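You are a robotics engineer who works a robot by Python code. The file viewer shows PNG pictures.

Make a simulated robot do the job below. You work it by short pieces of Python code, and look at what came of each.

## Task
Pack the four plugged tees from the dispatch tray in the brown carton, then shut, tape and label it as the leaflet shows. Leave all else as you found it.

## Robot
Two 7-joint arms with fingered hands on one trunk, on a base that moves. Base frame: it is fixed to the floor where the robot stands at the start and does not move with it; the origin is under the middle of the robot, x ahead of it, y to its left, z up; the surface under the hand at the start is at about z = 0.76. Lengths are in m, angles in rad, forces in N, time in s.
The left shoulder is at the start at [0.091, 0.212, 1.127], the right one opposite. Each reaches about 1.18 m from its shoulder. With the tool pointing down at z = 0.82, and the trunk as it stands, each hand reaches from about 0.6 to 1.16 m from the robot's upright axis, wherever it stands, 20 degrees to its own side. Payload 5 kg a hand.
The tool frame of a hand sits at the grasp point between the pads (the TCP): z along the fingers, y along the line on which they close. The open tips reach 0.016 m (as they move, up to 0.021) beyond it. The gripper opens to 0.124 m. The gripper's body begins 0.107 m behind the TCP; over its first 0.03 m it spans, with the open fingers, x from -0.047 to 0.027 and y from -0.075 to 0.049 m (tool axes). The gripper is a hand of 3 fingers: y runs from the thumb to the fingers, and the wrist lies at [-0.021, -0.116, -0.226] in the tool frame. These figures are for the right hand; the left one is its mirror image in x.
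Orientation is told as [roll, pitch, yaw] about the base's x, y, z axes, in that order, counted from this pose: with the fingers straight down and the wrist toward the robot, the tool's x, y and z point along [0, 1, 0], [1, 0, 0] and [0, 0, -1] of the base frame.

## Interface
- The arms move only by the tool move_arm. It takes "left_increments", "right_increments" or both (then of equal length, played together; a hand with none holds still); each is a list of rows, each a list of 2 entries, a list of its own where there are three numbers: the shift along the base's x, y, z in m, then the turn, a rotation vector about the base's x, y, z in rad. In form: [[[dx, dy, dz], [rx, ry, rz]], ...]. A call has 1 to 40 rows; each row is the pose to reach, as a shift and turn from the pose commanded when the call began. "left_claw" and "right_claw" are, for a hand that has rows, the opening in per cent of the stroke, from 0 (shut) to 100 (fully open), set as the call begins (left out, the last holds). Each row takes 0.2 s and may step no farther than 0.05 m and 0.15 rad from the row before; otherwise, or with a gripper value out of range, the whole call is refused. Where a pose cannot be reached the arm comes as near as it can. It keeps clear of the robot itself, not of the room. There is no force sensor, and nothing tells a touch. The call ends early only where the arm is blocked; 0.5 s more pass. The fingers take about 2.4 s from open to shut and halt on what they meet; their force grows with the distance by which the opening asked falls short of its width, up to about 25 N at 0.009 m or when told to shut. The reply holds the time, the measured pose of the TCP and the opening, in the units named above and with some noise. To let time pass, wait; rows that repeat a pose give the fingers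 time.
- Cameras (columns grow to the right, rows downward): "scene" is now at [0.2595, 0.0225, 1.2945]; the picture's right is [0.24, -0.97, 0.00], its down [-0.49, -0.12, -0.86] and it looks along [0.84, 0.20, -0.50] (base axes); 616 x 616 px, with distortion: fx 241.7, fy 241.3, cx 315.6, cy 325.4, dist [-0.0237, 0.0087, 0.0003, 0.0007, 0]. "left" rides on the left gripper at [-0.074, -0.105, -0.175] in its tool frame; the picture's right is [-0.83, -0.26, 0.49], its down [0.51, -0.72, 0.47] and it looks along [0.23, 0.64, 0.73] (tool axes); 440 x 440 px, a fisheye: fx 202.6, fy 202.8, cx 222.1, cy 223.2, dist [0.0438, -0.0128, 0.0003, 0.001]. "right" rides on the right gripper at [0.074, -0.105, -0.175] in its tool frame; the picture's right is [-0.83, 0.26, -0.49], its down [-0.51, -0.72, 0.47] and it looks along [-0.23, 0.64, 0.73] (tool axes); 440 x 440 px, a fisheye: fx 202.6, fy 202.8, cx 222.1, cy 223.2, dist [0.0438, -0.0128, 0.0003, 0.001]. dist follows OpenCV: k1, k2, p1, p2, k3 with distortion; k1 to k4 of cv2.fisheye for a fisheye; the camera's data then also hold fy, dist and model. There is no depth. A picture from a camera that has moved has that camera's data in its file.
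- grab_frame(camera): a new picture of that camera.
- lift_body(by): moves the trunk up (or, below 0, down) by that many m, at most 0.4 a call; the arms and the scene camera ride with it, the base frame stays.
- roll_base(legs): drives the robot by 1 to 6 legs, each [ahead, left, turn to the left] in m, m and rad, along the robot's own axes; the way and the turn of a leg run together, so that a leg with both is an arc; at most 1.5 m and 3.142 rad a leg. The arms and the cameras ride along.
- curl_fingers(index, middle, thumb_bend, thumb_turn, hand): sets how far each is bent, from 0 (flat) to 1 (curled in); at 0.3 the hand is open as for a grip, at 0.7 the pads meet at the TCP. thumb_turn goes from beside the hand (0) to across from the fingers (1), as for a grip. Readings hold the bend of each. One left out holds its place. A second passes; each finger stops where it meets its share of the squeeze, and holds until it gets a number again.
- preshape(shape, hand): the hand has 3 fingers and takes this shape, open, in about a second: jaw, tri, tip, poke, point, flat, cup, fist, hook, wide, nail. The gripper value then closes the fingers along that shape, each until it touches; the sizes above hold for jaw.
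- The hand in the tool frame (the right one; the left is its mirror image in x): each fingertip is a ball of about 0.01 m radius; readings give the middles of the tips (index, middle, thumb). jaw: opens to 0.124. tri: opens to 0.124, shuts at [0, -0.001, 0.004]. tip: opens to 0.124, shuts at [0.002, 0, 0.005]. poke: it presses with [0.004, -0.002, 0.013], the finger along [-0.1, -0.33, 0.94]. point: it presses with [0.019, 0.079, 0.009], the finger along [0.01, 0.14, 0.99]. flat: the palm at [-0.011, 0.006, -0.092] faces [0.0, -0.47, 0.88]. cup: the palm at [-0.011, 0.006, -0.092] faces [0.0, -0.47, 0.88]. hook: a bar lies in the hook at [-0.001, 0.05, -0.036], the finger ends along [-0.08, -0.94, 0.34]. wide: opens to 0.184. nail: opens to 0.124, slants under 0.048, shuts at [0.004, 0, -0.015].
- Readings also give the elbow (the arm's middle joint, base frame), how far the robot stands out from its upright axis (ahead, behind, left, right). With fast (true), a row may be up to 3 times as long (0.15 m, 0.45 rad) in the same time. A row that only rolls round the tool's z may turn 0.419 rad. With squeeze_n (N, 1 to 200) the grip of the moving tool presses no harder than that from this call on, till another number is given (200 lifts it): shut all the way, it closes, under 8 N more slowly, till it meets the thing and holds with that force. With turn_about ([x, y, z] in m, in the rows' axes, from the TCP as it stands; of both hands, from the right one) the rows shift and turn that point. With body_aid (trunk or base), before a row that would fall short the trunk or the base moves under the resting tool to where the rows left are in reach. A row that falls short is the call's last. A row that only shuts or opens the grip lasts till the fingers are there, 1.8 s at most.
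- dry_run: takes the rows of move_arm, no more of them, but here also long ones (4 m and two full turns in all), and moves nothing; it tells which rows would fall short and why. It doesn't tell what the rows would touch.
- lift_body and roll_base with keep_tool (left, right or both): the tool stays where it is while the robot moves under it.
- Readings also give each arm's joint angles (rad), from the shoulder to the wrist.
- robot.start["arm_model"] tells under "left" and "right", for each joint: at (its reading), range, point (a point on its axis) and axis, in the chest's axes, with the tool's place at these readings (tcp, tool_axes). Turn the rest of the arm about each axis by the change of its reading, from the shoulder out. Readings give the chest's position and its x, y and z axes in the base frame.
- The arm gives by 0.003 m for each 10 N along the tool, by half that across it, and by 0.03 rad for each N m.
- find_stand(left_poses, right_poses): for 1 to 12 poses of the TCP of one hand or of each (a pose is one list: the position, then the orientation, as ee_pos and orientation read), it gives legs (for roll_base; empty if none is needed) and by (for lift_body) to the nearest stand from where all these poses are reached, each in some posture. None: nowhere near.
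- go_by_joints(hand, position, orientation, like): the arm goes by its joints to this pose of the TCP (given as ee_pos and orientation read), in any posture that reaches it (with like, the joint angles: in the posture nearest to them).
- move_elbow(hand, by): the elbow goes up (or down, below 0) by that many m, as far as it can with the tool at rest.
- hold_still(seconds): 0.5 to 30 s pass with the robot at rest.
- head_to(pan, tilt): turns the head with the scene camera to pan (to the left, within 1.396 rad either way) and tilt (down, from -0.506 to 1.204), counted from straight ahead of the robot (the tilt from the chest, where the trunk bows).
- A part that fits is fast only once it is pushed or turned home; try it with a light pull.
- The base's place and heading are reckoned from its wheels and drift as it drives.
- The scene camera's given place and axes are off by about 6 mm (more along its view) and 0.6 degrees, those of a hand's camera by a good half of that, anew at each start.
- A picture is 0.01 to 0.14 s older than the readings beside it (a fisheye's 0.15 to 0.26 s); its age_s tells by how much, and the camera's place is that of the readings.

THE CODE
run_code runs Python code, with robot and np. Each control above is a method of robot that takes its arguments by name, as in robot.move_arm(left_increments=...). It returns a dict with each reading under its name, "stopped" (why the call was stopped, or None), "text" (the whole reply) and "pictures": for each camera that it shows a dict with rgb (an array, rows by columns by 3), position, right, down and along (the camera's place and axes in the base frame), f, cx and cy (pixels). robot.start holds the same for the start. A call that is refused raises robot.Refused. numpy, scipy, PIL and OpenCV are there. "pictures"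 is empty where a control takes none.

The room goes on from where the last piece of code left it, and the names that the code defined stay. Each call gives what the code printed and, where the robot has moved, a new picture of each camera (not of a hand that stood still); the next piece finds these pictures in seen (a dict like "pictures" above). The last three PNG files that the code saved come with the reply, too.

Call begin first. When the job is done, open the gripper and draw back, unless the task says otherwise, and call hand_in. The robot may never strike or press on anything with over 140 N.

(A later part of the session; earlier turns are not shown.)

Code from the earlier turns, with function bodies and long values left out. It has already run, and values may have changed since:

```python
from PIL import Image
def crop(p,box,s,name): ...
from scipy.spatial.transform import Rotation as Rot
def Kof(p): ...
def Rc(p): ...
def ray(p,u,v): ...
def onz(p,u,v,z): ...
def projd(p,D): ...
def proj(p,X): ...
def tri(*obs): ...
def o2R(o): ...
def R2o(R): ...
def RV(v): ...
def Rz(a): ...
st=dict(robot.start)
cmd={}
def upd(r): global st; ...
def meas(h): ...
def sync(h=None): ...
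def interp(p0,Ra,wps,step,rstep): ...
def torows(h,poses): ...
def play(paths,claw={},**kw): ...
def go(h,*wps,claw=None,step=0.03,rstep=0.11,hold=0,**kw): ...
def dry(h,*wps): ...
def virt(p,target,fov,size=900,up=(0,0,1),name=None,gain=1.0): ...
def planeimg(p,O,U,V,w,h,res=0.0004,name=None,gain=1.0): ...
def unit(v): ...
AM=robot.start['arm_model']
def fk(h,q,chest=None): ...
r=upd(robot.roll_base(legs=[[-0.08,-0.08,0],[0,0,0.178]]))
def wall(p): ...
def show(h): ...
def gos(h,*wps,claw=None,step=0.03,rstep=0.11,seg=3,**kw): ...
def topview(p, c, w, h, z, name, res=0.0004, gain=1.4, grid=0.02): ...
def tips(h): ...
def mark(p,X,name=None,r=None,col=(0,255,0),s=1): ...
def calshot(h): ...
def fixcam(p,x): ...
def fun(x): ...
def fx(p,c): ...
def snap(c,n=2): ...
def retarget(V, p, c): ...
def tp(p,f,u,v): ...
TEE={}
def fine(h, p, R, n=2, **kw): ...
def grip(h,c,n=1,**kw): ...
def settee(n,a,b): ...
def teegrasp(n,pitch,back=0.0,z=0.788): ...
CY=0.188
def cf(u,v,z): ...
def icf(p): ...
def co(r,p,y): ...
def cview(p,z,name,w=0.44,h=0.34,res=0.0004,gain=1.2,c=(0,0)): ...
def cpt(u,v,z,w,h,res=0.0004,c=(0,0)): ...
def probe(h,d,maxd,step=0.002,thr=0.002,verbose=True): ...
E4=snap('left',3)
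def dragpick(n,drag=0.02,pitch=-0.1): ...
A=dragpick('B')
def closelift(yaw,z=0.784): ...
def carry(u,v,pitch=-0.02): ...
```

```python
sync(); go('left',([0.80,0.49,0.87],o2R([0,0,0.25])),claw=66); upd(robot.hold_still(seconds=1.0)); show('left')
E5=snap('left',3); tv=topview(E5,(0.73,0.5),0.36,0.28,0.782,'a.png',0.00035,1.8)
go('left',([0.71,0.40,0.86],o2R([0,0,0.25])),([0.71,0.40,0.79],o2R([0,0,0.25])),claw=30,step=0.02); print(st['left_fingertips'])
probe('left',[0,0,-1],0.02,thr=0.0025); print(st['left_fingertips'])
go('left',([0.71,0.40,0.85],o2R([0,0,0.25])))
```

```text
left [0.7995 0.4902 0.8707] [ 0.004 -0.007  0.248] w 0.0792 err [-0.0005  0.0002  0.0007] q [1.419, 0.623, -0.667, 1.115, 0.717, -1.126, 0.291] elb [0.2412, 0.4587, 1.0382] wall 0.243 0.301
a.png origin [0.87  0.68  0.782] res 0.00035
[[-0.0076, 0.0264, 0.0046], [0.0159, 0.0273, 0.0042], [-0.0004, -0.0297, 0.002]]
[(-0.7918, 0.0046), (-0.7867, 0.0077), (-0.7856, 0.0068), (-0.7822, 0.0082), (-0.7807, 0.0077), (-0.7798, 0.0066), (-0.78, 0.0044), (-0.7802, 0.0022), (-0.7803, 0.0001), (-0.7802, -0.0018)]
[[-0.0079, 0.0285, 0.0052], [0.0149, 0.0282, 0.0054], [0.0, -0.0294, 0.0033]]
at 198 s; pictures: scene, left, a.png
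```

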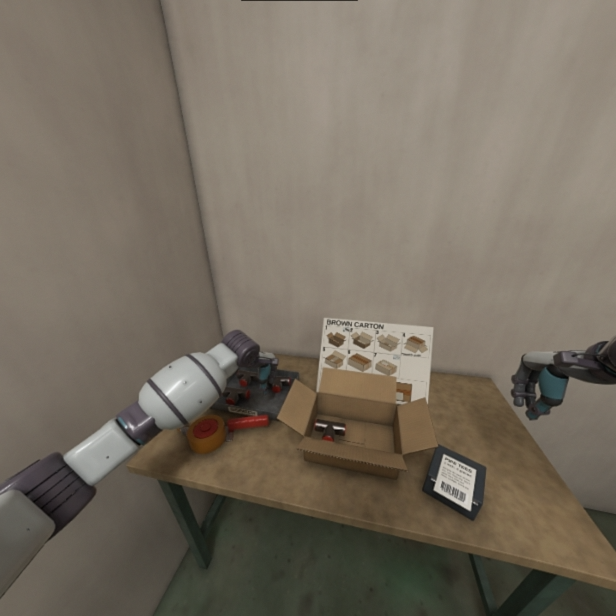

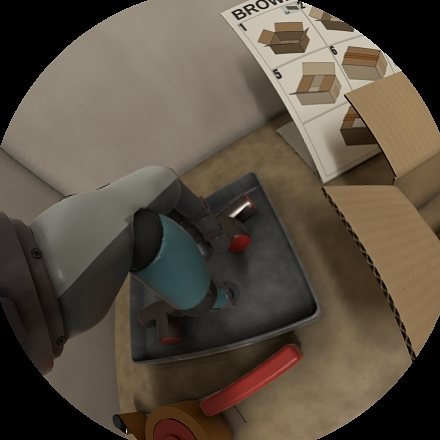

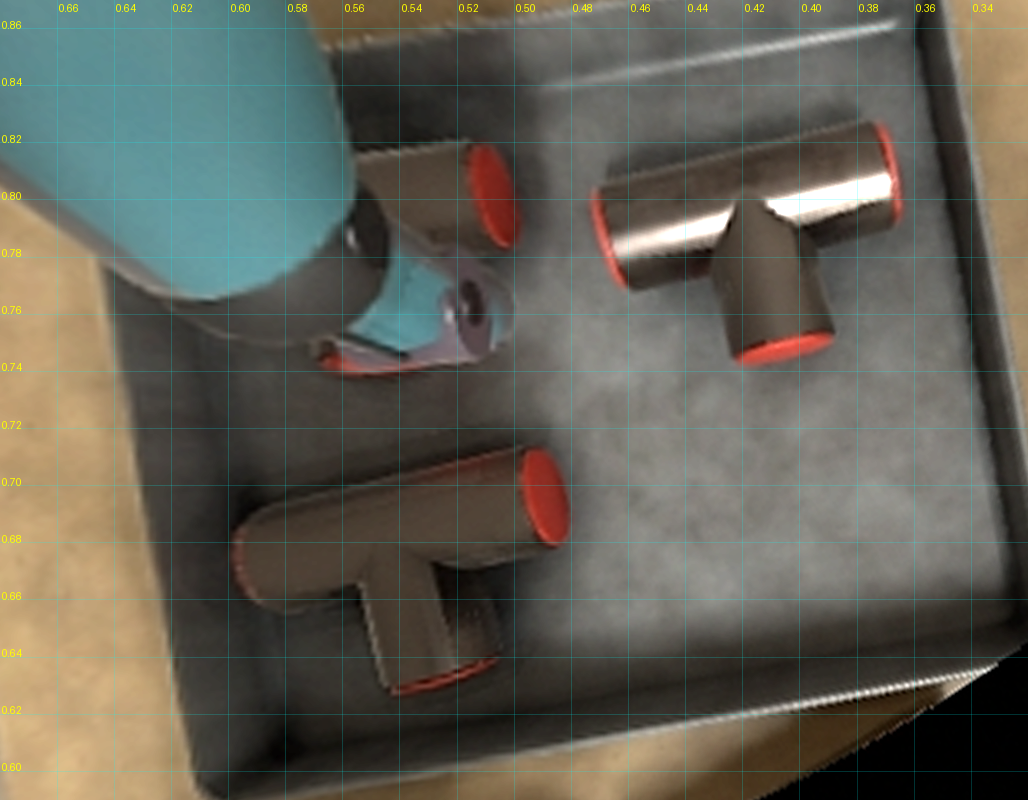

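```python
settee('B',(610,238),(888,173))
def wait(s=0.5): upd(robot.hold_still(seconds=s))
def fine(h,p,R,n=2,**kw):
    go(h,(p,R),step=0.015,hold=1,**kw)
    for i in range(n):
        e=np.array(p)-meas(h)[0]
        if np.linalg.norm(e)>0.003: wait(); e=np.array(p)-meas(h)[0]
        if np.linalg.norm(e)<0.0012 or np.linalg.norm(e)>0.008: break
        go(h,(cmd[h][0]+e,R),hold=1)
def hv(h='left',fov=45,size=400,gain=1.8):
    p=snap(h,1); P,R=meas(h); v=virt(p,P,fov,size,up=-R[:,2],gain=gain); return np.array(mark(v,tips(h),None,0.009))
def sheet(ims,name,n=3):
    ims=[np.array(i) for i in ims]
    while len(ims)%n: ims.append(ims[0]*0)
    Image.fromarray(np.vstack([np.hstack(ims[i:i+n]) for i in range(0,len(ims),n)])).save(name)
g,Rg=teegrasp('B',-0.04,0.001,z=0.785); print(g)
sync(); go('left',(g+[0,0,0.06],Rg),claw=66,hold=2); fine('left',g+[0,0,0.035],Rg)
go('left',(cmd['left'][0]-[0,0,0.035],Rg),step=0.008,hold=2); show('left')
ims=[hv()]
print(grip('left',0,1),st['left_fingertips'],st['time_s']); wait(1.5); print(st['left_grip_width'],st['left_fingertips']); ims.append(hv())
for i in range(4):
    go('left',(cmd['left'][0]+[0,0,0.004],None),step=0.002); wait(); print(meas('left')[0],st['left_grip_width'],st['left_fingertips']); ims.append(hv())
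sheet(ims,'a.png')
```

```text
B (array([0.7981, 0.4178, 0.782 ]), np.float64(0.22968673711147045)) 0.09992423379741273
[0.7808 0.4128 0.785 ]
left [0.7809 0.4136 0.7855] [-0.001 -0.046  0.23 ] w 0.0839 err [0.0014 0.0003 0.0001] q [1.271, 0.602, -0.696, 1.257, 0.597, -1.044, 0.447] elb [0.2106, 0.4475, 0.9825] wall 0.253 0.371
0.0681 [[-0.0083, 0.0486, 0.0047], [0.0156, 0.0473, 0.0035], [0.0001, -0.0385, 0.0024]] 205.2
0.065 [[-0.0091, 0.0472, 0.0051], [0.0147, 0.0474, 0.0048], [-0.0003, -0.0377, 0.0036]]
[0.781  0.4139 0.786 ] 0.0644 [[-0.0091, 0.0472, 0.0051], [0.0147, 0.0474, 0.0048], [-0.0003, -0.0377, 0.0036]]
[0.7819 0.4131 0.7909] 0.0644 [[-0.0091, 0.0472, 0.0051], [0.0147, 0.0474, 0.0048], [-0.0003, -0.0377, 0.0036]]
[0.7822 0.4123 0.7969] 0.0644 [[-0.0091, 0.0472, 0.0051], [0.0157, 0.0464, 0.0053], [-0.0003, -0.0377, 0.0036]]
[0.7817 0.4124 0.801 ] 0.0644 [[-0.0091, 0.0472, 0.0051], [0.0157, 0.0464, 0.0053], [-0.0003, -0.0377, 0.0036]]
at 212 s; pictures: scene, left, a.png
```

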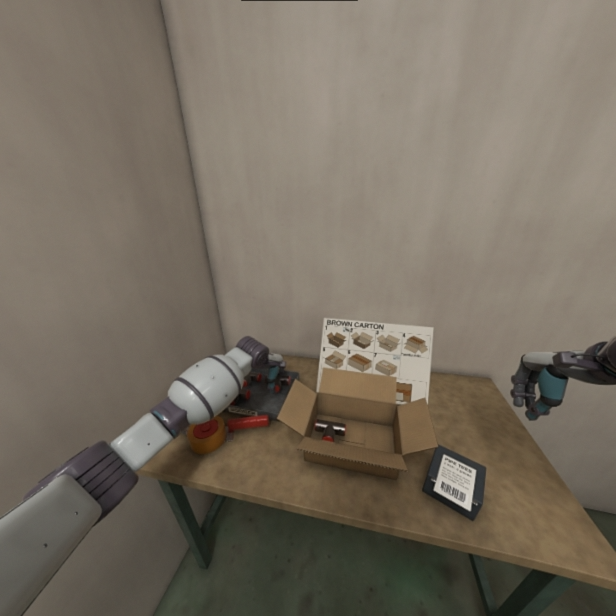

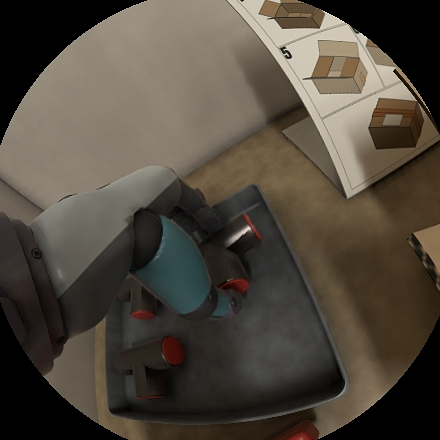

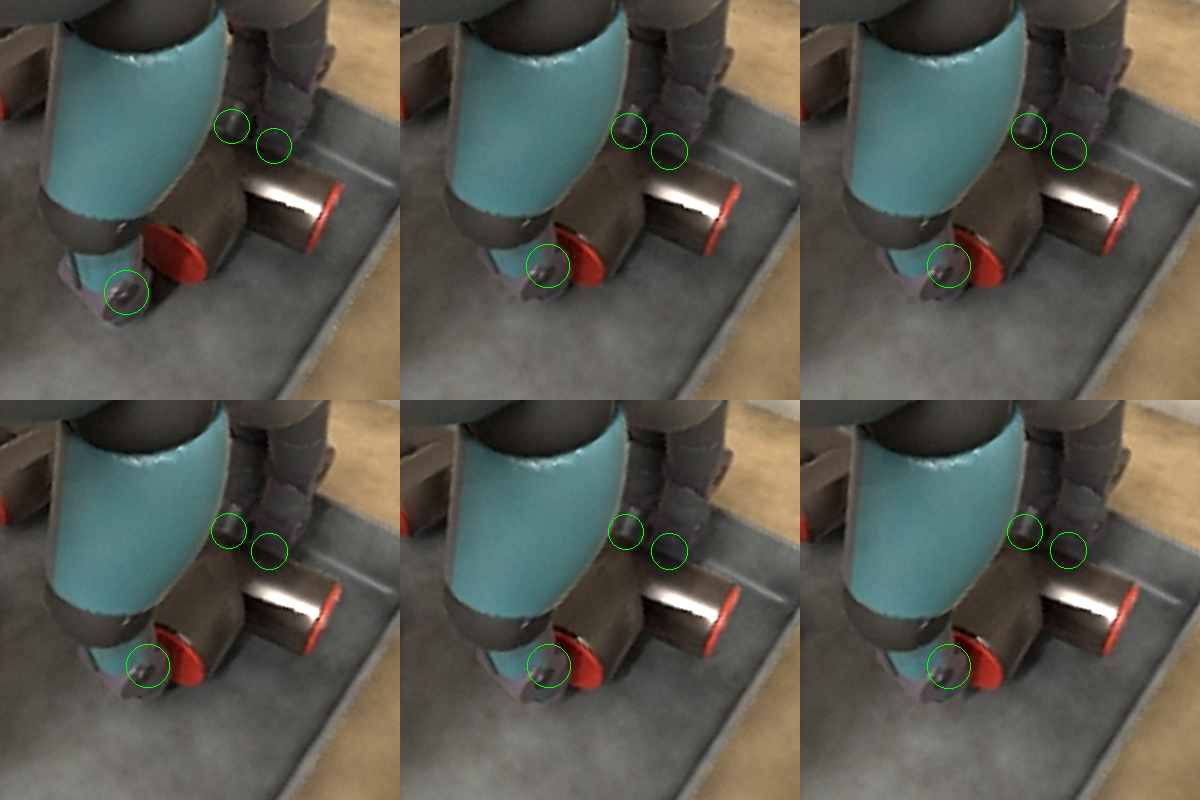

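```python
ims=[]
def liftcheck():
    w0=st['left_grip_width']
    for dz,stp in [(0.015,0.004),(0.03,0.008)]:
        go('left',(cmd['left'][0]+[0,0,dz],None),step=stp); wait(); ims.append(hv()); print(st['left_grip_width'])
        if abs(st['left_grip_width']-w0)>0.0015: return False
    return True
def carry(u,v,pitch=-0.04):
    sync(); q=cmd['left'][0].copy(); q[2]=0.965
    go('left',(q,None),step=0.012); ims.append(hv())
    if st['left_grip_width']<0.06: return
    gos('left',(cf(u,v,0.965),co(0,pitch,0)),step=0.02,rstep=0.05,seg=10); show('left'); ims.append(hv())
if liftcheck(): carry(0.005,-0.032)
sheet(ims,'a.png',2)
```

```text
0.0643
0.0642
left [0.6701 0.0349 0.9662] [ 0.    -0.036  0.187] w 0.0641 err [ 0.0012 -0.0006  0.0012] q [1.388, 0.339, -0.885, 1.868, 0.398, -1.749, 0.944] elb [0.3005, 0.3417, 0.9813] wall 0.372 0.718
at 223 s; pictures: scene, left, a.png
```

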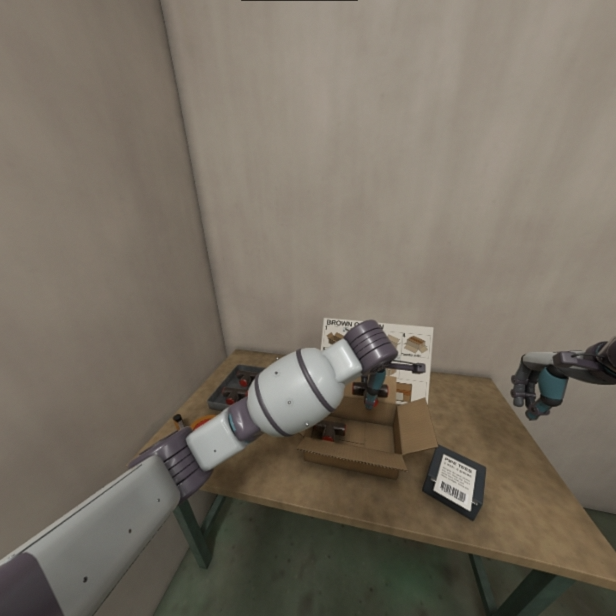

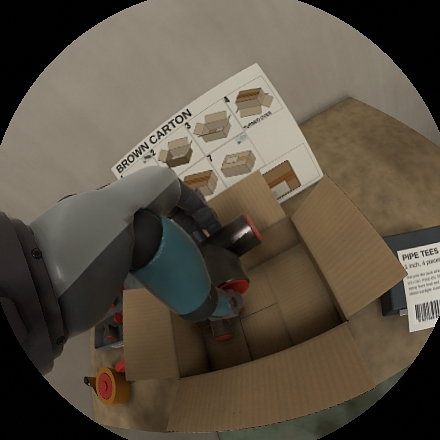

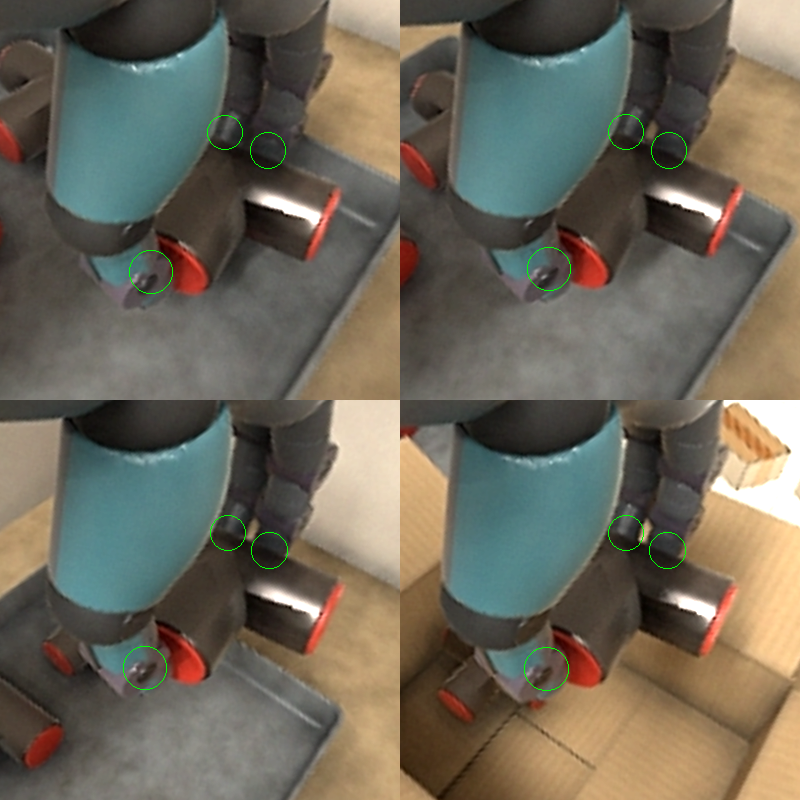

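```python
Rp=co(0,-0.04,0)
go('left',(cf(0.002,-0.034,0.83),Rp),step=0.02); 
go('left',(cf(0.002,-0.034,0.795),Rp),step=0.008,hold=2); show('left')
go('left',(cf(0.002,-0.034,0.787),Rp),step=0.003,hold=2); show('left')
print(grip('left',62,3)); wait()
go('left',(cf(0.002,-0.034,0.90),Rp),step=0.02)
Rq=co(0,0,-np.pi/2)
dry('left',(cf(-0.06,0.076,0.95),Rq),(cf(-0.06,0.076,0.79),Rq),(cf(0,0.076,0.79),Rq),(cf(-0.06,-0.03,0.79),Rq))
go('left',(cf(0.03,0.11,0.96),co(0,0.1,-0.2)),step=0.03,claw=0); wait(1.0); show('left')
pb=snap('left',3); cview(pb,0.785,'a.png',0.32,0.24,gain=1.8);
```

```text
left [0.6663 0.0313 0.7972] [ 0.    -0.036  0.187] w 0.0641 err [-0.     -0.0017  0.0022] q [1.204, 0.367, -0.988, 1.763, 0.243, -1.489, 0.997] elb [0.2411, 0.3414, 0.9171] wall 0.360 0.720
left [0.6665 0.0323 0.7907] [ 0.    -0.036  0.187] w 0.064 err [ 0.0002 -0.0007  0.0037] q [1.196, 0.367, -0.988, 1.752, 0.236, -1.475, 0.997] elb [0.2354, 0.3393, 0.9164] wall 0.361 0.719
0.0788
every row is in reach
left fingertips at the last pose, as now bent (base frame): [[0.605, -0.023, 0.785], [0.629, -0.021, 0.785], [0.596, 0.074, 0.786]]
left [0.6683 0.1777 0.9592] [-0.003  0.1   -0.015] w 0.0 err [ 0.0014 -0.002  -0.0008] q [1.381, 0.567, -0.761, 1.796, 0.74, -1.599, 0.602] elb [0.2507, 0.4347, 1.0088] wall 0.268 0.557
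at 235 s; pictures: scene, left, a.png
```

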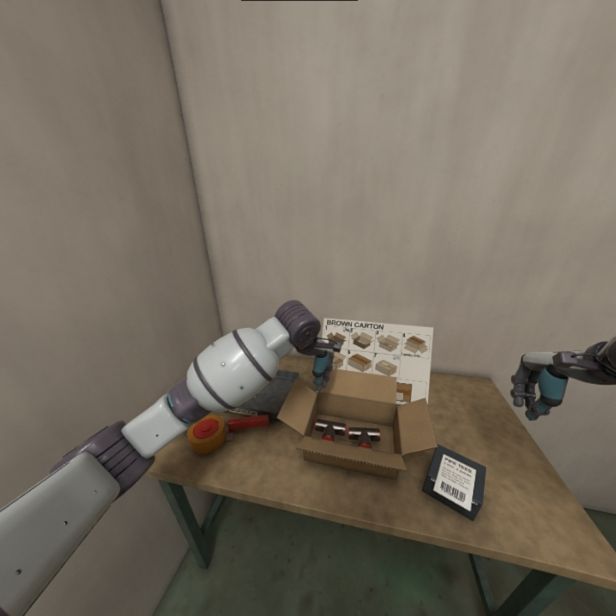

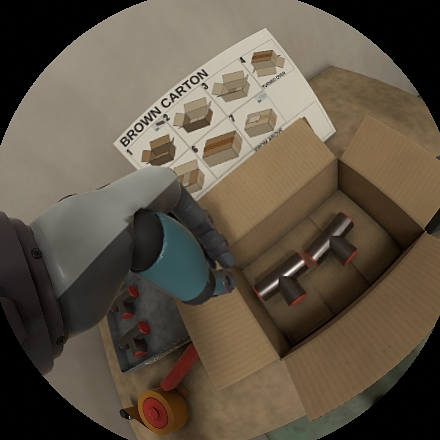

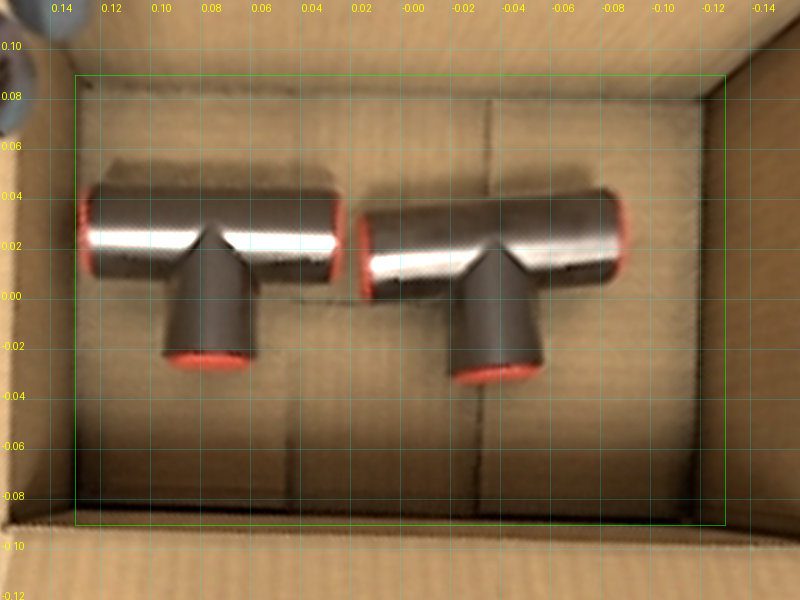

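```python
gos('left',([0.66,0.45,1.0],o2R([0,0,0.2])),seg=6)
sync(); 
Rq=Rz(CY)@RV([0,0.12,0])@o2R([0,0,np.pi/2-0.15])
dry('right',(cf(-0.058,-0.038,1.02),Rq),(cf(-0.058,-0.038,0.792),Rq),(cf(0,0.076,0.792),Rq))
go('right',(cf(-0.058,-0.038,1.02),Rq),claw=3,rstep=0.1); wait(); show('right'); print(st['right_fingertips'])
go('right',(cf(-0.058,-0.038,0.86),Rq),step=0.02); wait(); show('right'); print(icf(tips('right')))
```

```text
right hand would fall short: row 3, 4, 5, 6, 7, 8, 9 (row 3: joint 7 at its end (1 is at the shoulder); short by 0.053 m and 0.244 rad; another posture of the arm reaches the last pose; with body_aid the robot looks for a place from which the rows are in reach)
right fingertips at the last pose, as now bent (base frame): [[0.635, 0.156, 0.787], [0.657, 0.157, 0.784], [0.644, 0.124, 0.788]]
OFF right [ 0.0196 -0.1311  0.0126] 0.602
time_s: 240.4
left_ee_pos: [0.6622, 0.4486, 1.0017]
left_orientation: [0.001, -0.001, 0.202]
left_grip_width: 0.0
left_shape: jaw
left_bend: [0.71, 0.71, 0.73, 1.0]
left_fingertips: [[-0.0112, 0.0024, 0.0044], [0.0156, 0.0037, 0.0039], [0.0018, -0.0022, 0.0015]]
left_joint angles: [1.325, 0.874, -0.555, 1.689, 0.841, -1.431, 0.466]
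left_elbow: [0.1452, 0.5401, 1.0531]
right_ee_pos: [0.6277, -0.1133, 1.0326]
right_orientation: [0.058, 0.036, 1.009]
right_grip_width: 0.0045
right_shape: jaw
right_bend: [0.69, 0.69, 0.68, 1.0]
right_fingertips: [[0.0088, 0.0111, 0.0046], [-0.0151, 0.0109, 0.0046]
right [ 0.6276 -0.1138  1.0322] [0.06  0.036 1.009] w 0.0045 err [ 0.0195 -0.1316  0.0122] q [2.053, 1.016, -1.541, 1.953, -1.571, 0.99, -3.007] elb [0.3739, -0.6058, 1.2453] 
[[0.0088, 0.0111, 0.0046], [-0.0151, 0.0109, 0.0046], [0.0, -0.0134, 0.0034]]
OFF right [ 0.022  -0.1315  0.0139] 0.604
time_s: 243.0
left_ee_pos: [0.6612, 0.4477, 0.9993]
left_orientation: [0.001, -0.001, 0.204]
left_grip_width: 0.0
left_shape: jaw
left_bend: [0.71, 0.71, 0.73, 1.0]
left_fingertips: [[-0.0112, 0.0024, 0.0044], [0.0156, 0.0037, 0.0039], [0.0018, -0.0022, 0.0015]]
left_joint angles: [1.316, 0.873, -0.557, 1.688, 0.838, -1.426, 0.466]
left_elbow: [0.1463, 0.5398, 1.0541]
right_ee_pos: [0.6301, -0.1137, 0.8739]
right_orientation: [0.06, 0.03, 1.007]
right_grip_width: 0.0039
right_shape: jaw
right_bend: [0.7, 0.69, 0.69, 1.0]
right_fingertips: [[0.0075, 0.0101, 0.0049], [-0.0151, 0.0109, 0.0046], [
right [ 0.6299 -0.1137  0.8735] [0.06  0.028 1.007] w 0.0058 err [ 0.0218 -0.1315  0.0135] q [1.868, 0.99, -1.669, 1.901, -1.758, 0.756, -3.007] elb [0.3744, -0.5961, 1.1912] 
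[[-0.0601 -0.1579  0.8698]
 [-0.0427 -0.1725  0.8675]
 [-0.0696 -0.1806  0.8712]]
at 243 s; pictures: scene, right, left
```

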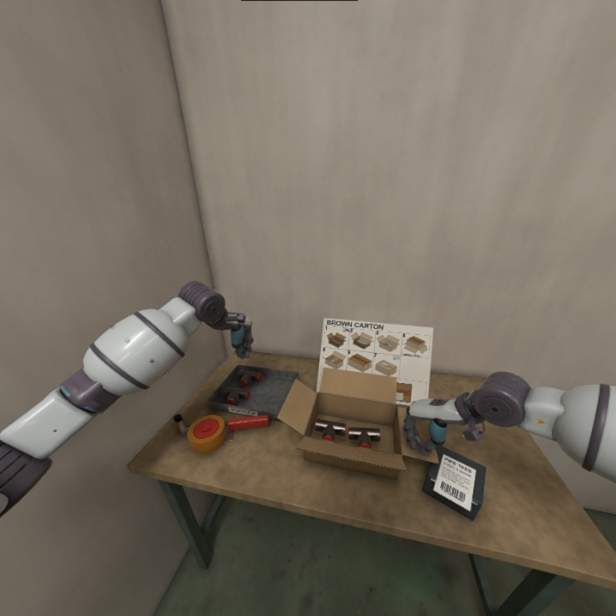

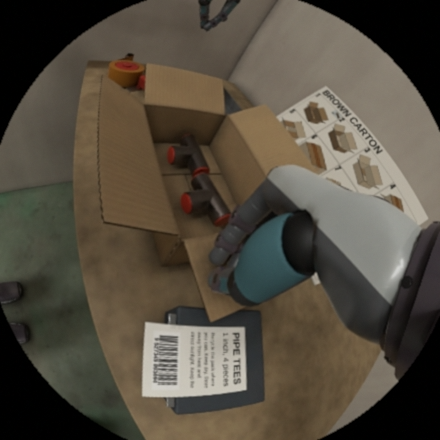

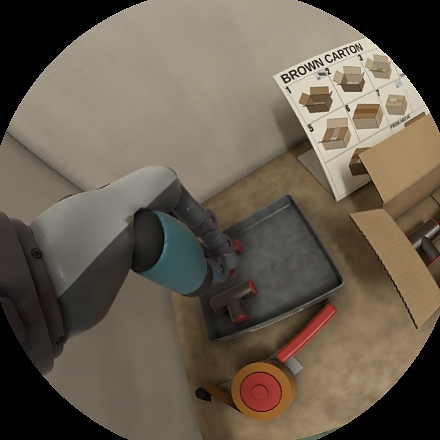

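```python
class Short(Exception): pass
def play(paths,claw={},tol=0.012,**kw):
    n=max(len(v) for v in paths.values())
    paths={h:v+[v[-1]]*(n-len(v)) for h,v in paths.items()}
    for i in range(0,n,40):
        a={h+'_increments':torows(h,v[i:i+40]) for h,v in paths.items()}
        if i==0:
            for h,c in claw.items():
                if c is not None: a[h+'_claw']=c
        r=upd(robot.move_arm(**a,**kw))
        for h,v in paths.items(): cmd[h]=v[i:i+40][-1]
        def errs():
            out=[]
            for h in paths:
                p,R=meas(h); e=p-cmd[h][0]; er=np.linalg.norm(Rot.from_matrix(R@cmd[h][1].T).as_rotvec())
                if np.linalg.norm(e)>tol or er>0.1: out.append((h,e,round(er,3)))
            return out
        txt=[l for l in r['text'].split('\n') if 'short' in l or 'stopped' in l]
        if txt: print(txt)
        if errs() and not (r.get('stopped') or txt): wait()
        if r.get('stopped') or txt or errs():
            print('OFF',errs())
            for h in paths: sync(h); show(h)
            raise Short()
    return r
print(r['text'][-900:] if False else '')
sync(); go('right',(cmd['right'][0]+[0,0,0.15],None),step=0.025); wait(1.0); show('right')
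s=snap('scene',3); virt(s,cf(0,0,0.84),40,900,name='a.png',gain=1.3);
```

```text
right [ 0.6302 -0.1129  1.0209] [0.061 0.031 1.007] w 0.0058 err [ 0.0003  0.0008 -0.0026] q [2.114, 1.012, -1.66, 1.946, -1.553, 0.918, -3.012] elb [0.3728, -0.6045, 1.2621]
at 246 s; pictures: scene, right, a.png
```

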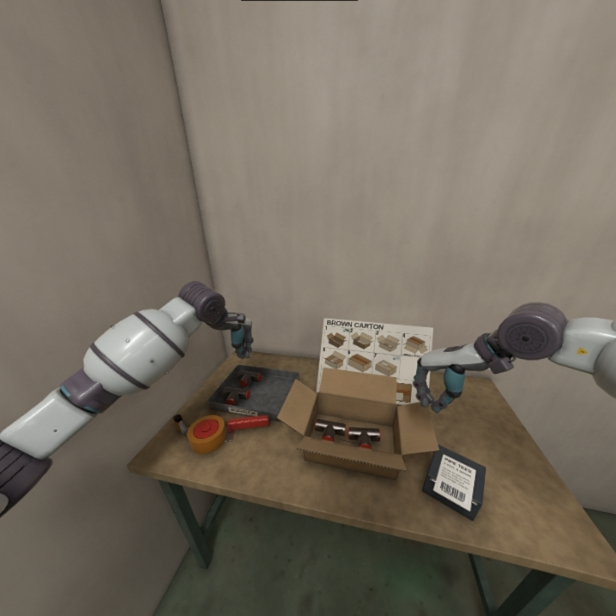

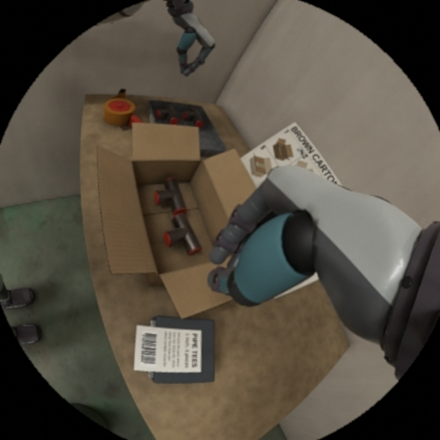

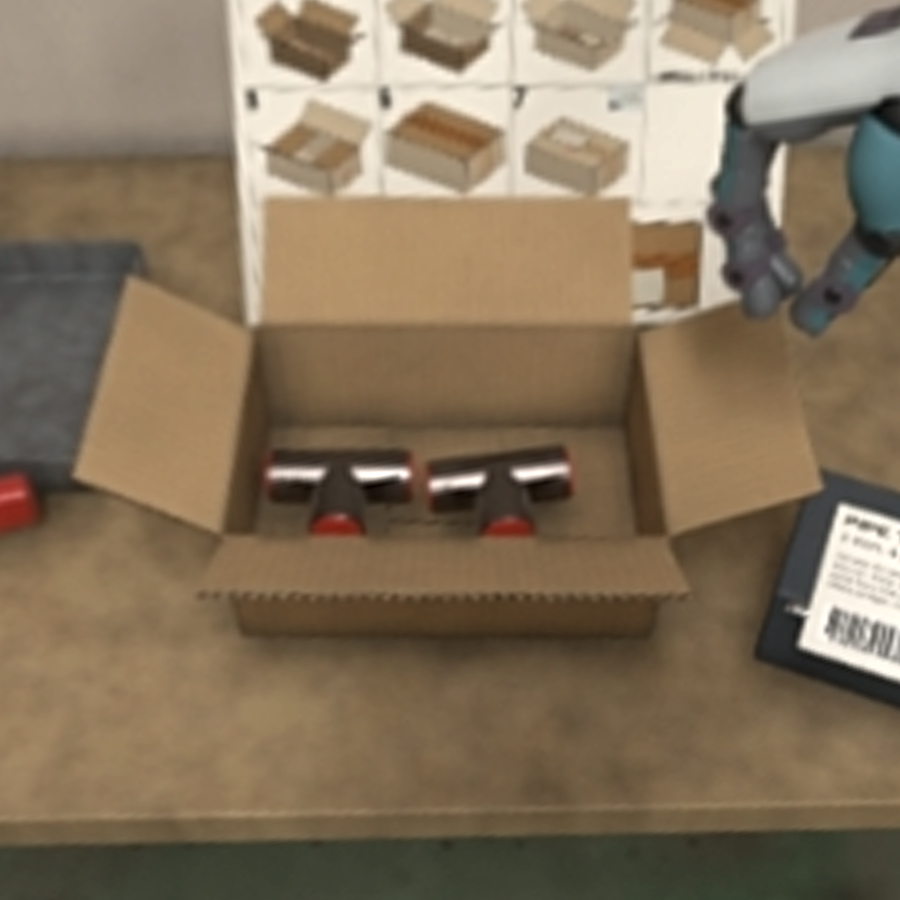

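```python
def ik(h,p,R,q0,chest=None,it=150,w=0.02):
    lim=np.array(AM[h]['range']); q=np.clip(np.array(q0,float),lim[:,0],lim[:,1]); mid=lim.mean(1); half=(lim[:,1]-lim[:,0])/2
    for i in range(it):
        t,T,pts,ax=fk(h,q,chest); e=np.r_[p-t,0.3*Rot.from_matrix(R@T.T).as_rotvec()]
        J=np.vstack([np.cross(ax,t-pts).T,0.3*ax.T]); Ji=J.T@np.linalg.inv(J@J.T+1e-4*np.eye(6))
        n=(q-mid)/half; dq=Ji@e+(np.eye(7)-Ji@J)@(-w*n**5)
        dq*=min(1,0.25/np.abs(dq).max()); q=np.clip(q+dq,lim[:,0],lim[:,1])
        if np.linalg.norm(e)<2e-4 and i>5: break
    return q,np.linalg.norm(e),pts
go('right',([0.66,-0.3,1.12],o2R([0,0,0.3]))); show('right')
q=np.array(st['right_joint angles']); q2=q.copy(); q2[4]+=np.pi; q2[5]*=-1; q2[6]+=np.pi
q2,e,_=ik('right',*cmd['right'],q2); print(q2,e)
r=upd(robot.go_by_joints(hand='right',position=[0.66,-0.3,1.12],orientation=[0,0,0.3],like=q2.tolist())); sync(); show('right')
dry('right',(cf(-0.058,-0.038,1.02),Rq),(cf(-0.058,-0.038,0.792),Rq),(cf(0,0.076,0.792),Rq));
```

```text
right [ 0.6597 -0.3001  1.1207] [0.002 0.003 0.307] w 0.0058 err [-0.0003 -0.0001  0.0007] q [2.257, 1.285, -1.606, 2.032, -1.822, 1.187, -2.461] elb [0.2705, -0.6874, 1.2822] 
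[ 2.2452  1.2844 -1.5923  2.0356  1.3089 -1.1901  0.6898] 1.0092901239489754e-06
right [ 0.6594 -0.2996  1.1185] [0.004 0.    0.304] w 0.0058 err [0. 0. 0.] q [2.189, 1.286, -1.52, 2.037, 1.309, -1.208, 0.681] elb [0.2709, -0.686, 1.2728] 
every row is in reach
right fingertips at the last pose, as now bent (base frame): [[0.636, 0.151, 0.79], [0.658, 0.153, 0.787], [0.645, 0.127, 0.791]]
at 254 s; pictures: scene, right
```

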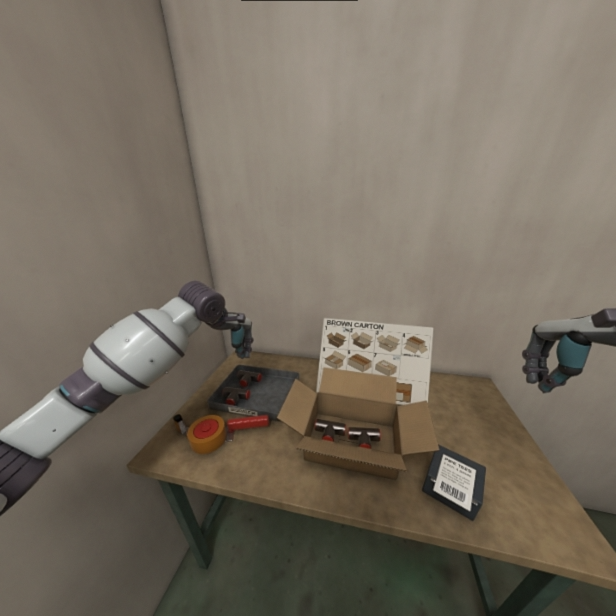

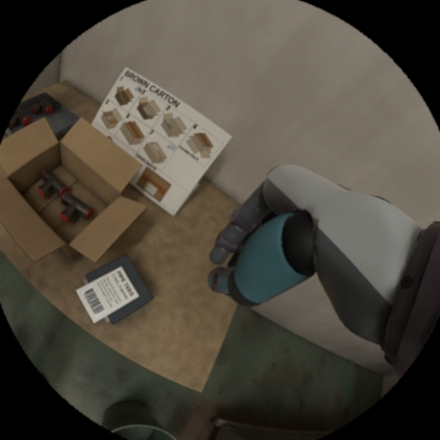

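```python
go('right',(cf(-0.056,-0.038,1.02),Rq),rstep=0.1); wait(); show('right')
go('right',(cf(-0.056,-0.038,0.87),Rq),step=0.025); wait(); show('right')
p=snap('right',3); cview(p,0.785,'a.png',0.32,0.24,gain=1.8)
go('right',(cf(-0.056,-0.038,0.83),Rq),step=0.01); wait(); print(icf(tips('right')))
s=snap('scene',3); virt(s,cf(0,0,0.84),40,900,name='b.png',gain=1.3);
```

```text
right [0.6099 0.0175 1.0206] [0.118 0.016 1.604] w 0.0058 err [-0.0002 -0.0007  0.0006] q [1.953, 0.709, -1.456, 1.702, 1.897, -1.119, -0.473] elb [0.4565, -0.485, 1.2144] 
right [0.6103 0.0192 0.871 ] [0.113 0.017 1.604] w 0.0058 err [0.0002 0.001  0.001 ] q [1.785, 0.689, -1.531, 1.653, 1.791, -0.963, -0.569] elb [0.4495, -0.4783, 1.1475] 
[[-0.0617 -0.025   0.8284]
 [-0.0392 -0.0273  0.8249]
 [-0.0568 -0.0492  0.8291]]
at 262 s; pictures: scene, right, a.png, b.png
```

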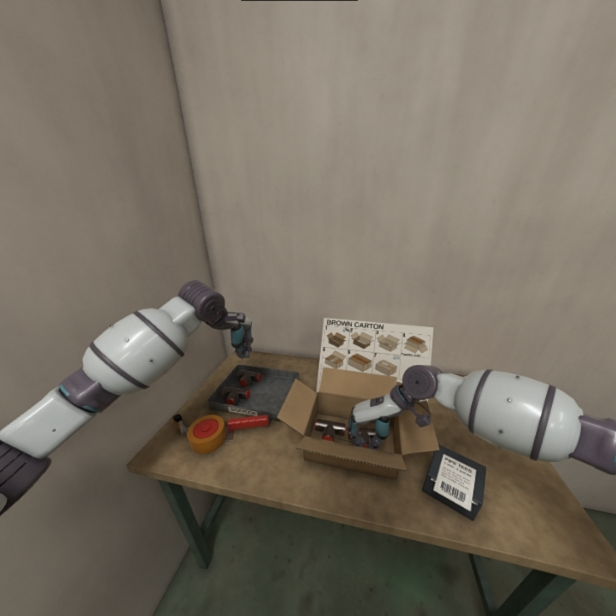

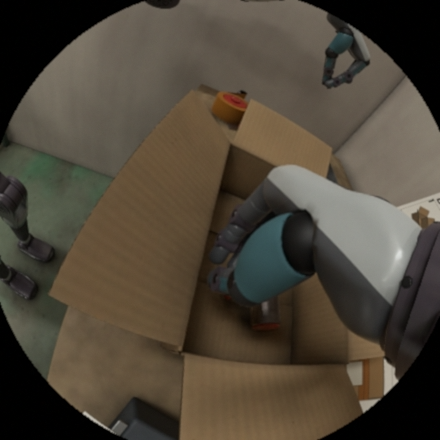

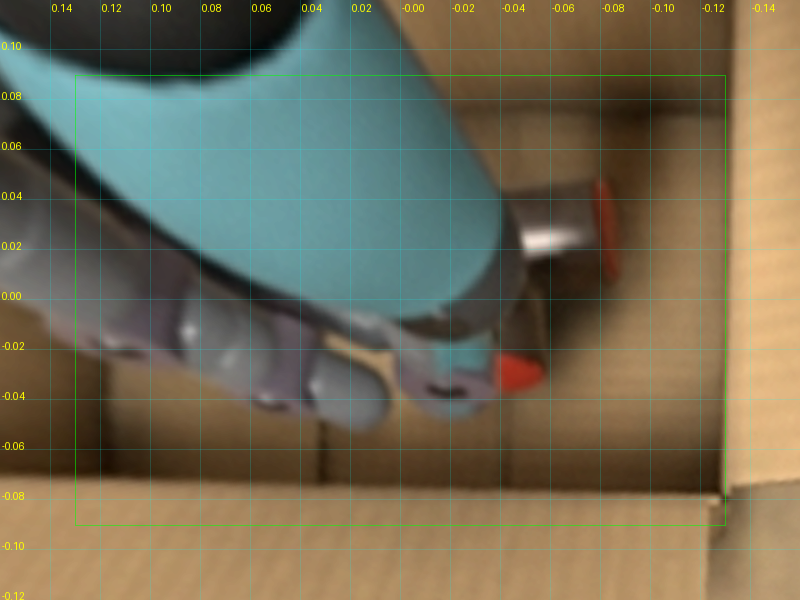

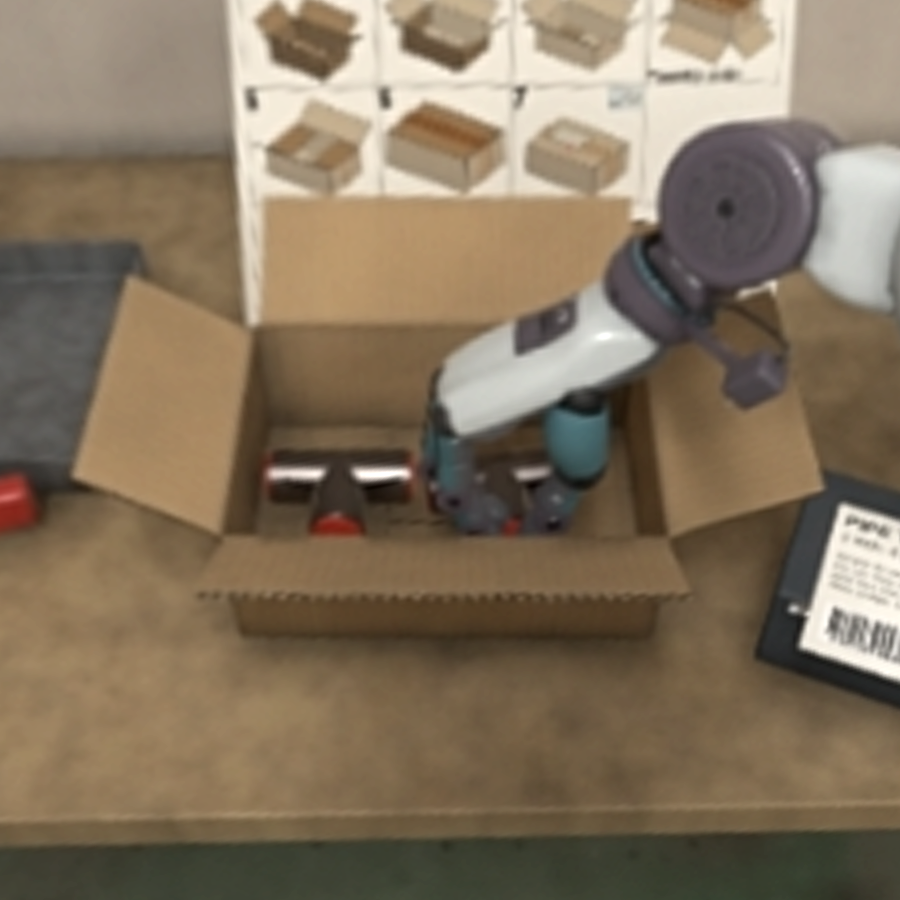

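```python
go('right',(cf(-0.060,-0.046,0.83),Rq),(cf(-0.060,-0.046,0.793),Rq),step=0.008,hold=1); show('right')
go('right',(cf(-0.010,-0.046,0.793),Rq),step=0.005,hold=1); show('right')
go('right',(cf(-0.02,-0.046,0.793),Rq),(cf(-0.03,-0.046,0.84),Rq),(cf(-0.055,0.066,0.84),Rq),step=0.02,hold=1)
s=snap('scene',3); A=virt(s,cf(0,0,0.84),36,600,gain=1.3)['rgb']
go('right',(cf(-0.055,0.066,0.793),Rq),step=0.008,hold=1); show('right')
go('right',(cf(-0.007,0.066,0.793),Rq),step=0.005,hold=1); show('right')
go('right',(cf(-0.02,0.066,0.793),Rq),(cf(-0.02,0.04,0.98),Rq),step=0.02)
go('right',(cf(0.0,-0.1,1.0),co(0,0.1,0.4)),step=0.03); wait()
p=snap('right',3); cview(p,0.785,'a.png',0.32,0.24,gain=1.6); cview(p,0.862,'b.png',gain=1.2);
```

```text
right [0.6074 0.0093 0.7941] [0.113 0.017 1.604] w 0.0058 err [-0.0003 -0.0003  0.0011] q [1.705, 0.679, -1.569, 1.602, 1.77, -0.888, -0.646] elb [0.4452, -0.4761, 1.1128] 
right [0.657  0.019  0.7948] [0.112 0.015 1.608] w 0.0058 err [0.0002 0.0001 0.0018] q [1.707, 0.606, -1.539, 1.436, 1.833, -0.941, -0.754] elb [0.4574, -0.4434, 1.1091] 
right [0.5925 0.1202 0.7939] [0.112 0.017 1.604] w 0.0054 err [ 0.0009 -0.0004  0.0009] q [1.728, 0.489, -1.602, 1.525, 1.7, -0.852, -0.503] elb [0.4727, -0.3871, 1.1098] 
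right [0.6381 0.1291 0.7954] [0.115 0.017 1.607] w 0.0046 err [-0.0007 -0.0004  0.0024] q [1.716, 0.426, -1.55, 1.365, 1.758, -0.913, -0.62] elb [0.4745, -0.3586, 1.1013]
at 278 s; pictures: scene, right, a.png, b.png
```

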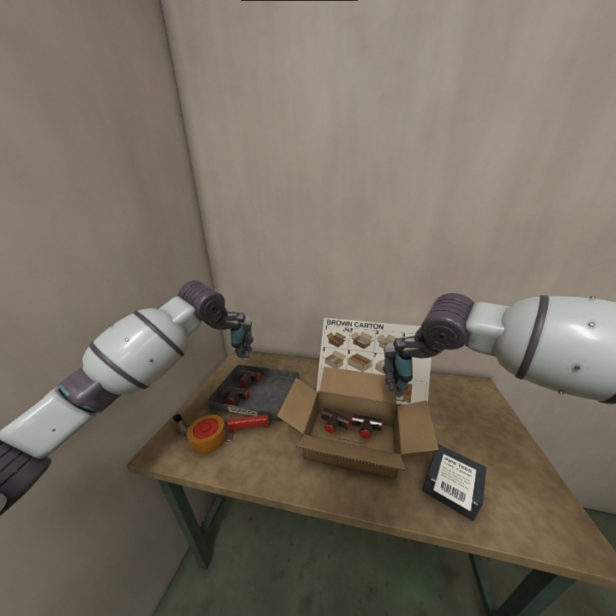

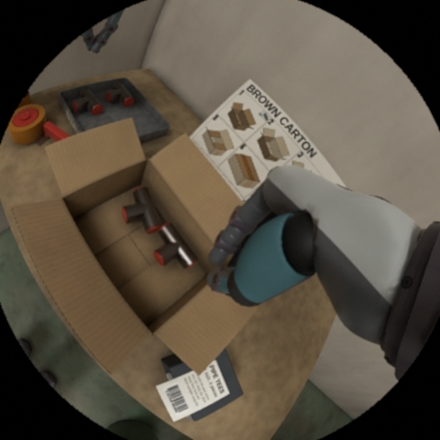

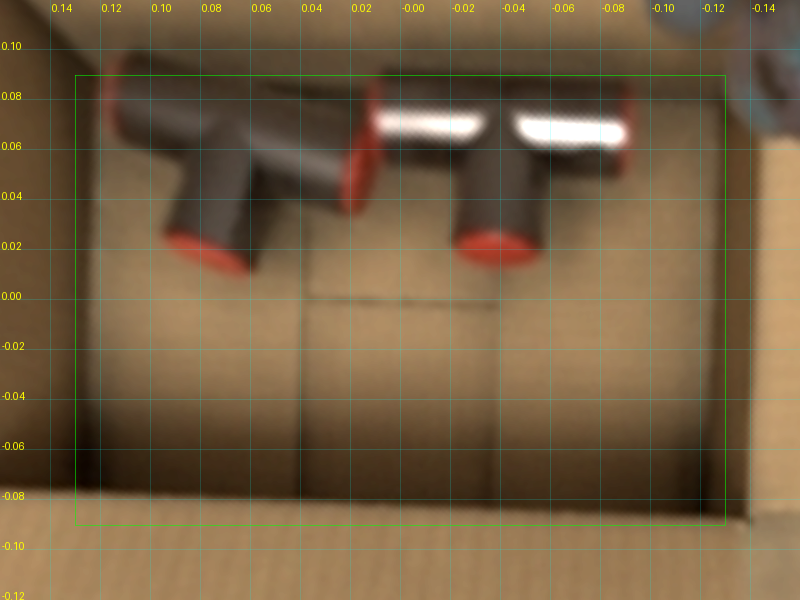

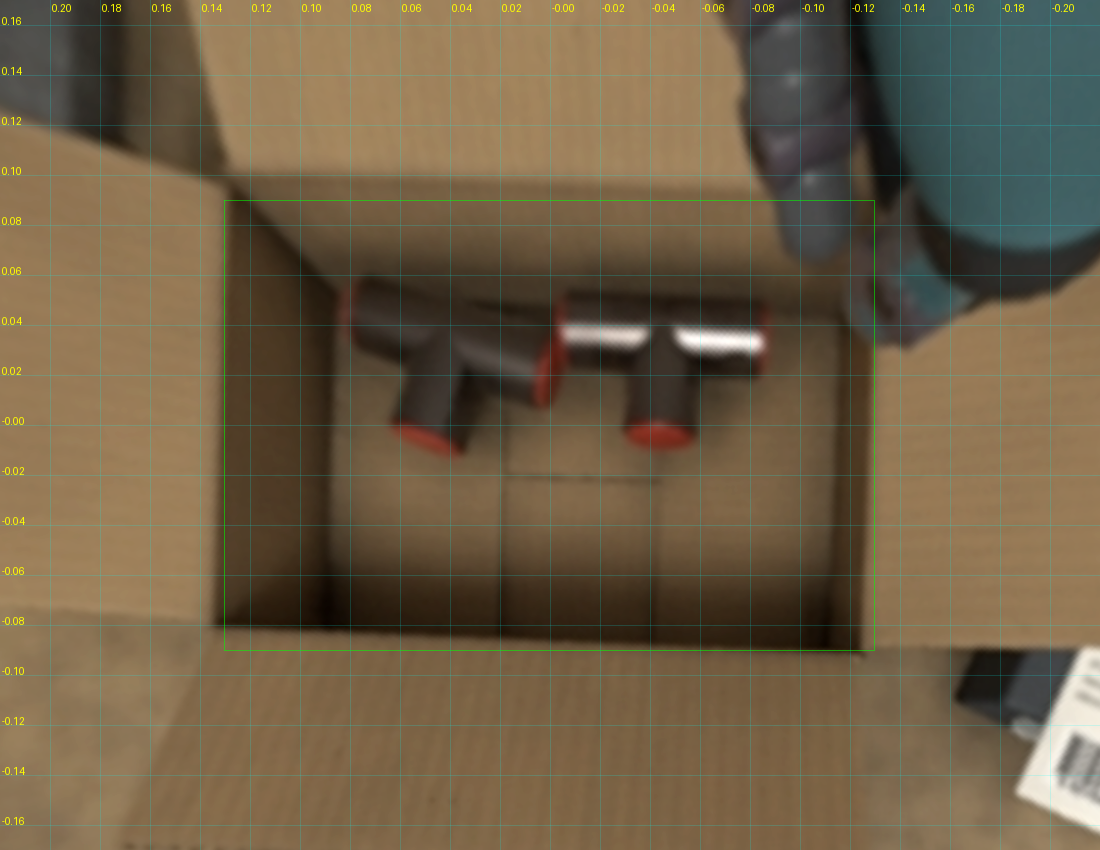

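```python
CC=cf(0.005,0.002,0); CY=0.150
go('right',([0.66,-0.3,1.05],o2R([0,0,0.3])))
settee('C',(253,559),(546,497))
c,yaw=TEE['C']; R=o2R([0,-0.03,yaw]); g=c-0.032*R[:,0]; g[2]=0.787
sync(); gos('left',(g+[0,0,0.08],R),claw=41); fine('left',g+[0,0,0.035],R); ims=[hv()]
go('left',(cmd['left'][0]-[0,0,0.035],R),step=0.008,hold=2); show('left'); ims.append(hv())
grip('left',0,1); wait(1.0); print(st['left_grip_width']); ims.append(hv())
sheet(ims,'a.png')
```

```text
C (array([0.6852, 0.5402, 0.782 ]), np.float64(0.20852804034246375)) 0.10482076368735345
left [0.6933 0.5073 0.7891] [ 0.    -0.028  0.203] w 0.0504 err [-0.0009 -0.0005  0.0008] q [1.131, 0.798, -0.595, 1.384, 0.75, -1.014, 0.328] elb [0.1248, 0.5084, 0.9907] wall 0.177 0.259
0.0326
at 289 s; pictures: scene, right, left, a.png
```

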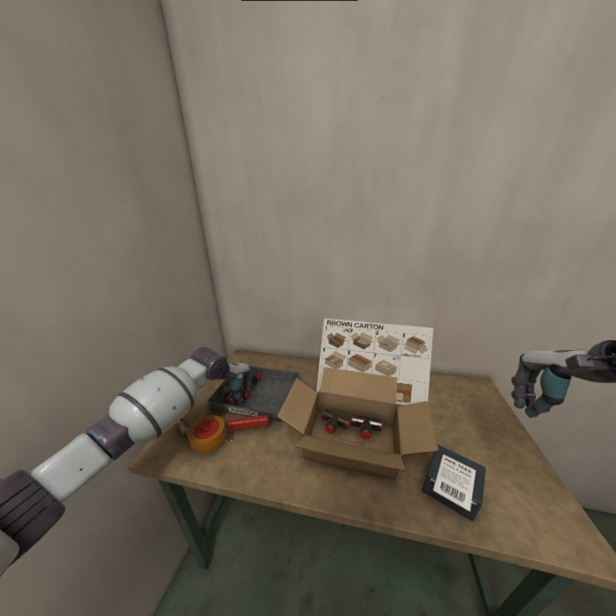

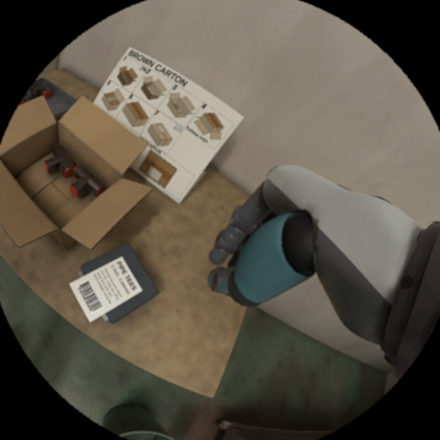

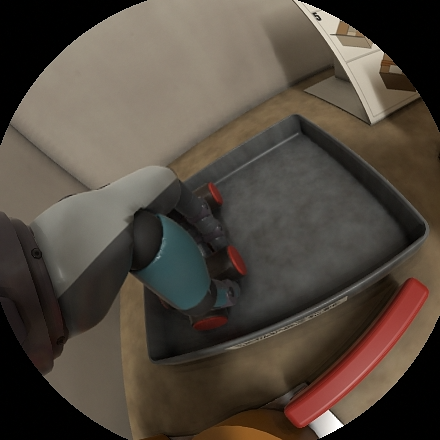

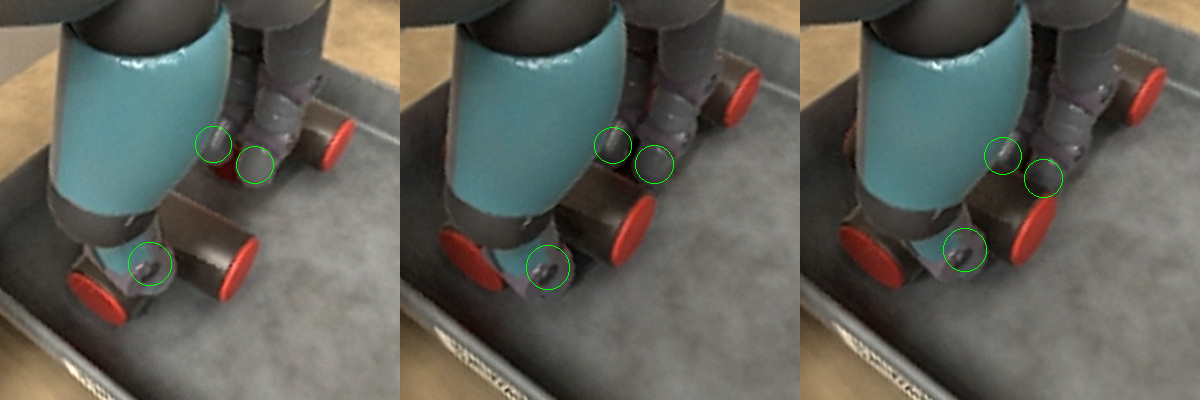

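```python
q=cmd['left'][0]+[0,0,0.001]
go('left',(q+[0.02,-0.05,0],R),(q+[0.06,-0.10,0],R),step=0.008); print(st['left_grip_width'])
grip('left',42,2); wait(); go('left',(cmd['left'][0]+[0,0,0.07],R),step=0.02)
go('left',([0.80,0.56,0.88],o2R([0,0,0.2])),claw=66); wait(1.0); show('left')
E6=snap('left',3); tv=topview(E6,(0.73,0.5),0.36,0.28,0.783,'a.png',0.00035,1.8)
```

```text
0.0325
left [0.7976 0.562  0.8792] [0.    0.002 0.195] w 0.08 err [-0.0024  0.002  -0.0008] q [1.475, 0.632, -0.607, 0.946, 0.82, -1.093, 0.049] elb [0.2512, 0.4693, 1.055] wall 0.237 0.221
a.png origin [0.87  0.68  0.783] res 0.00035
at 299 s; pictures: scene, left, a.png
```

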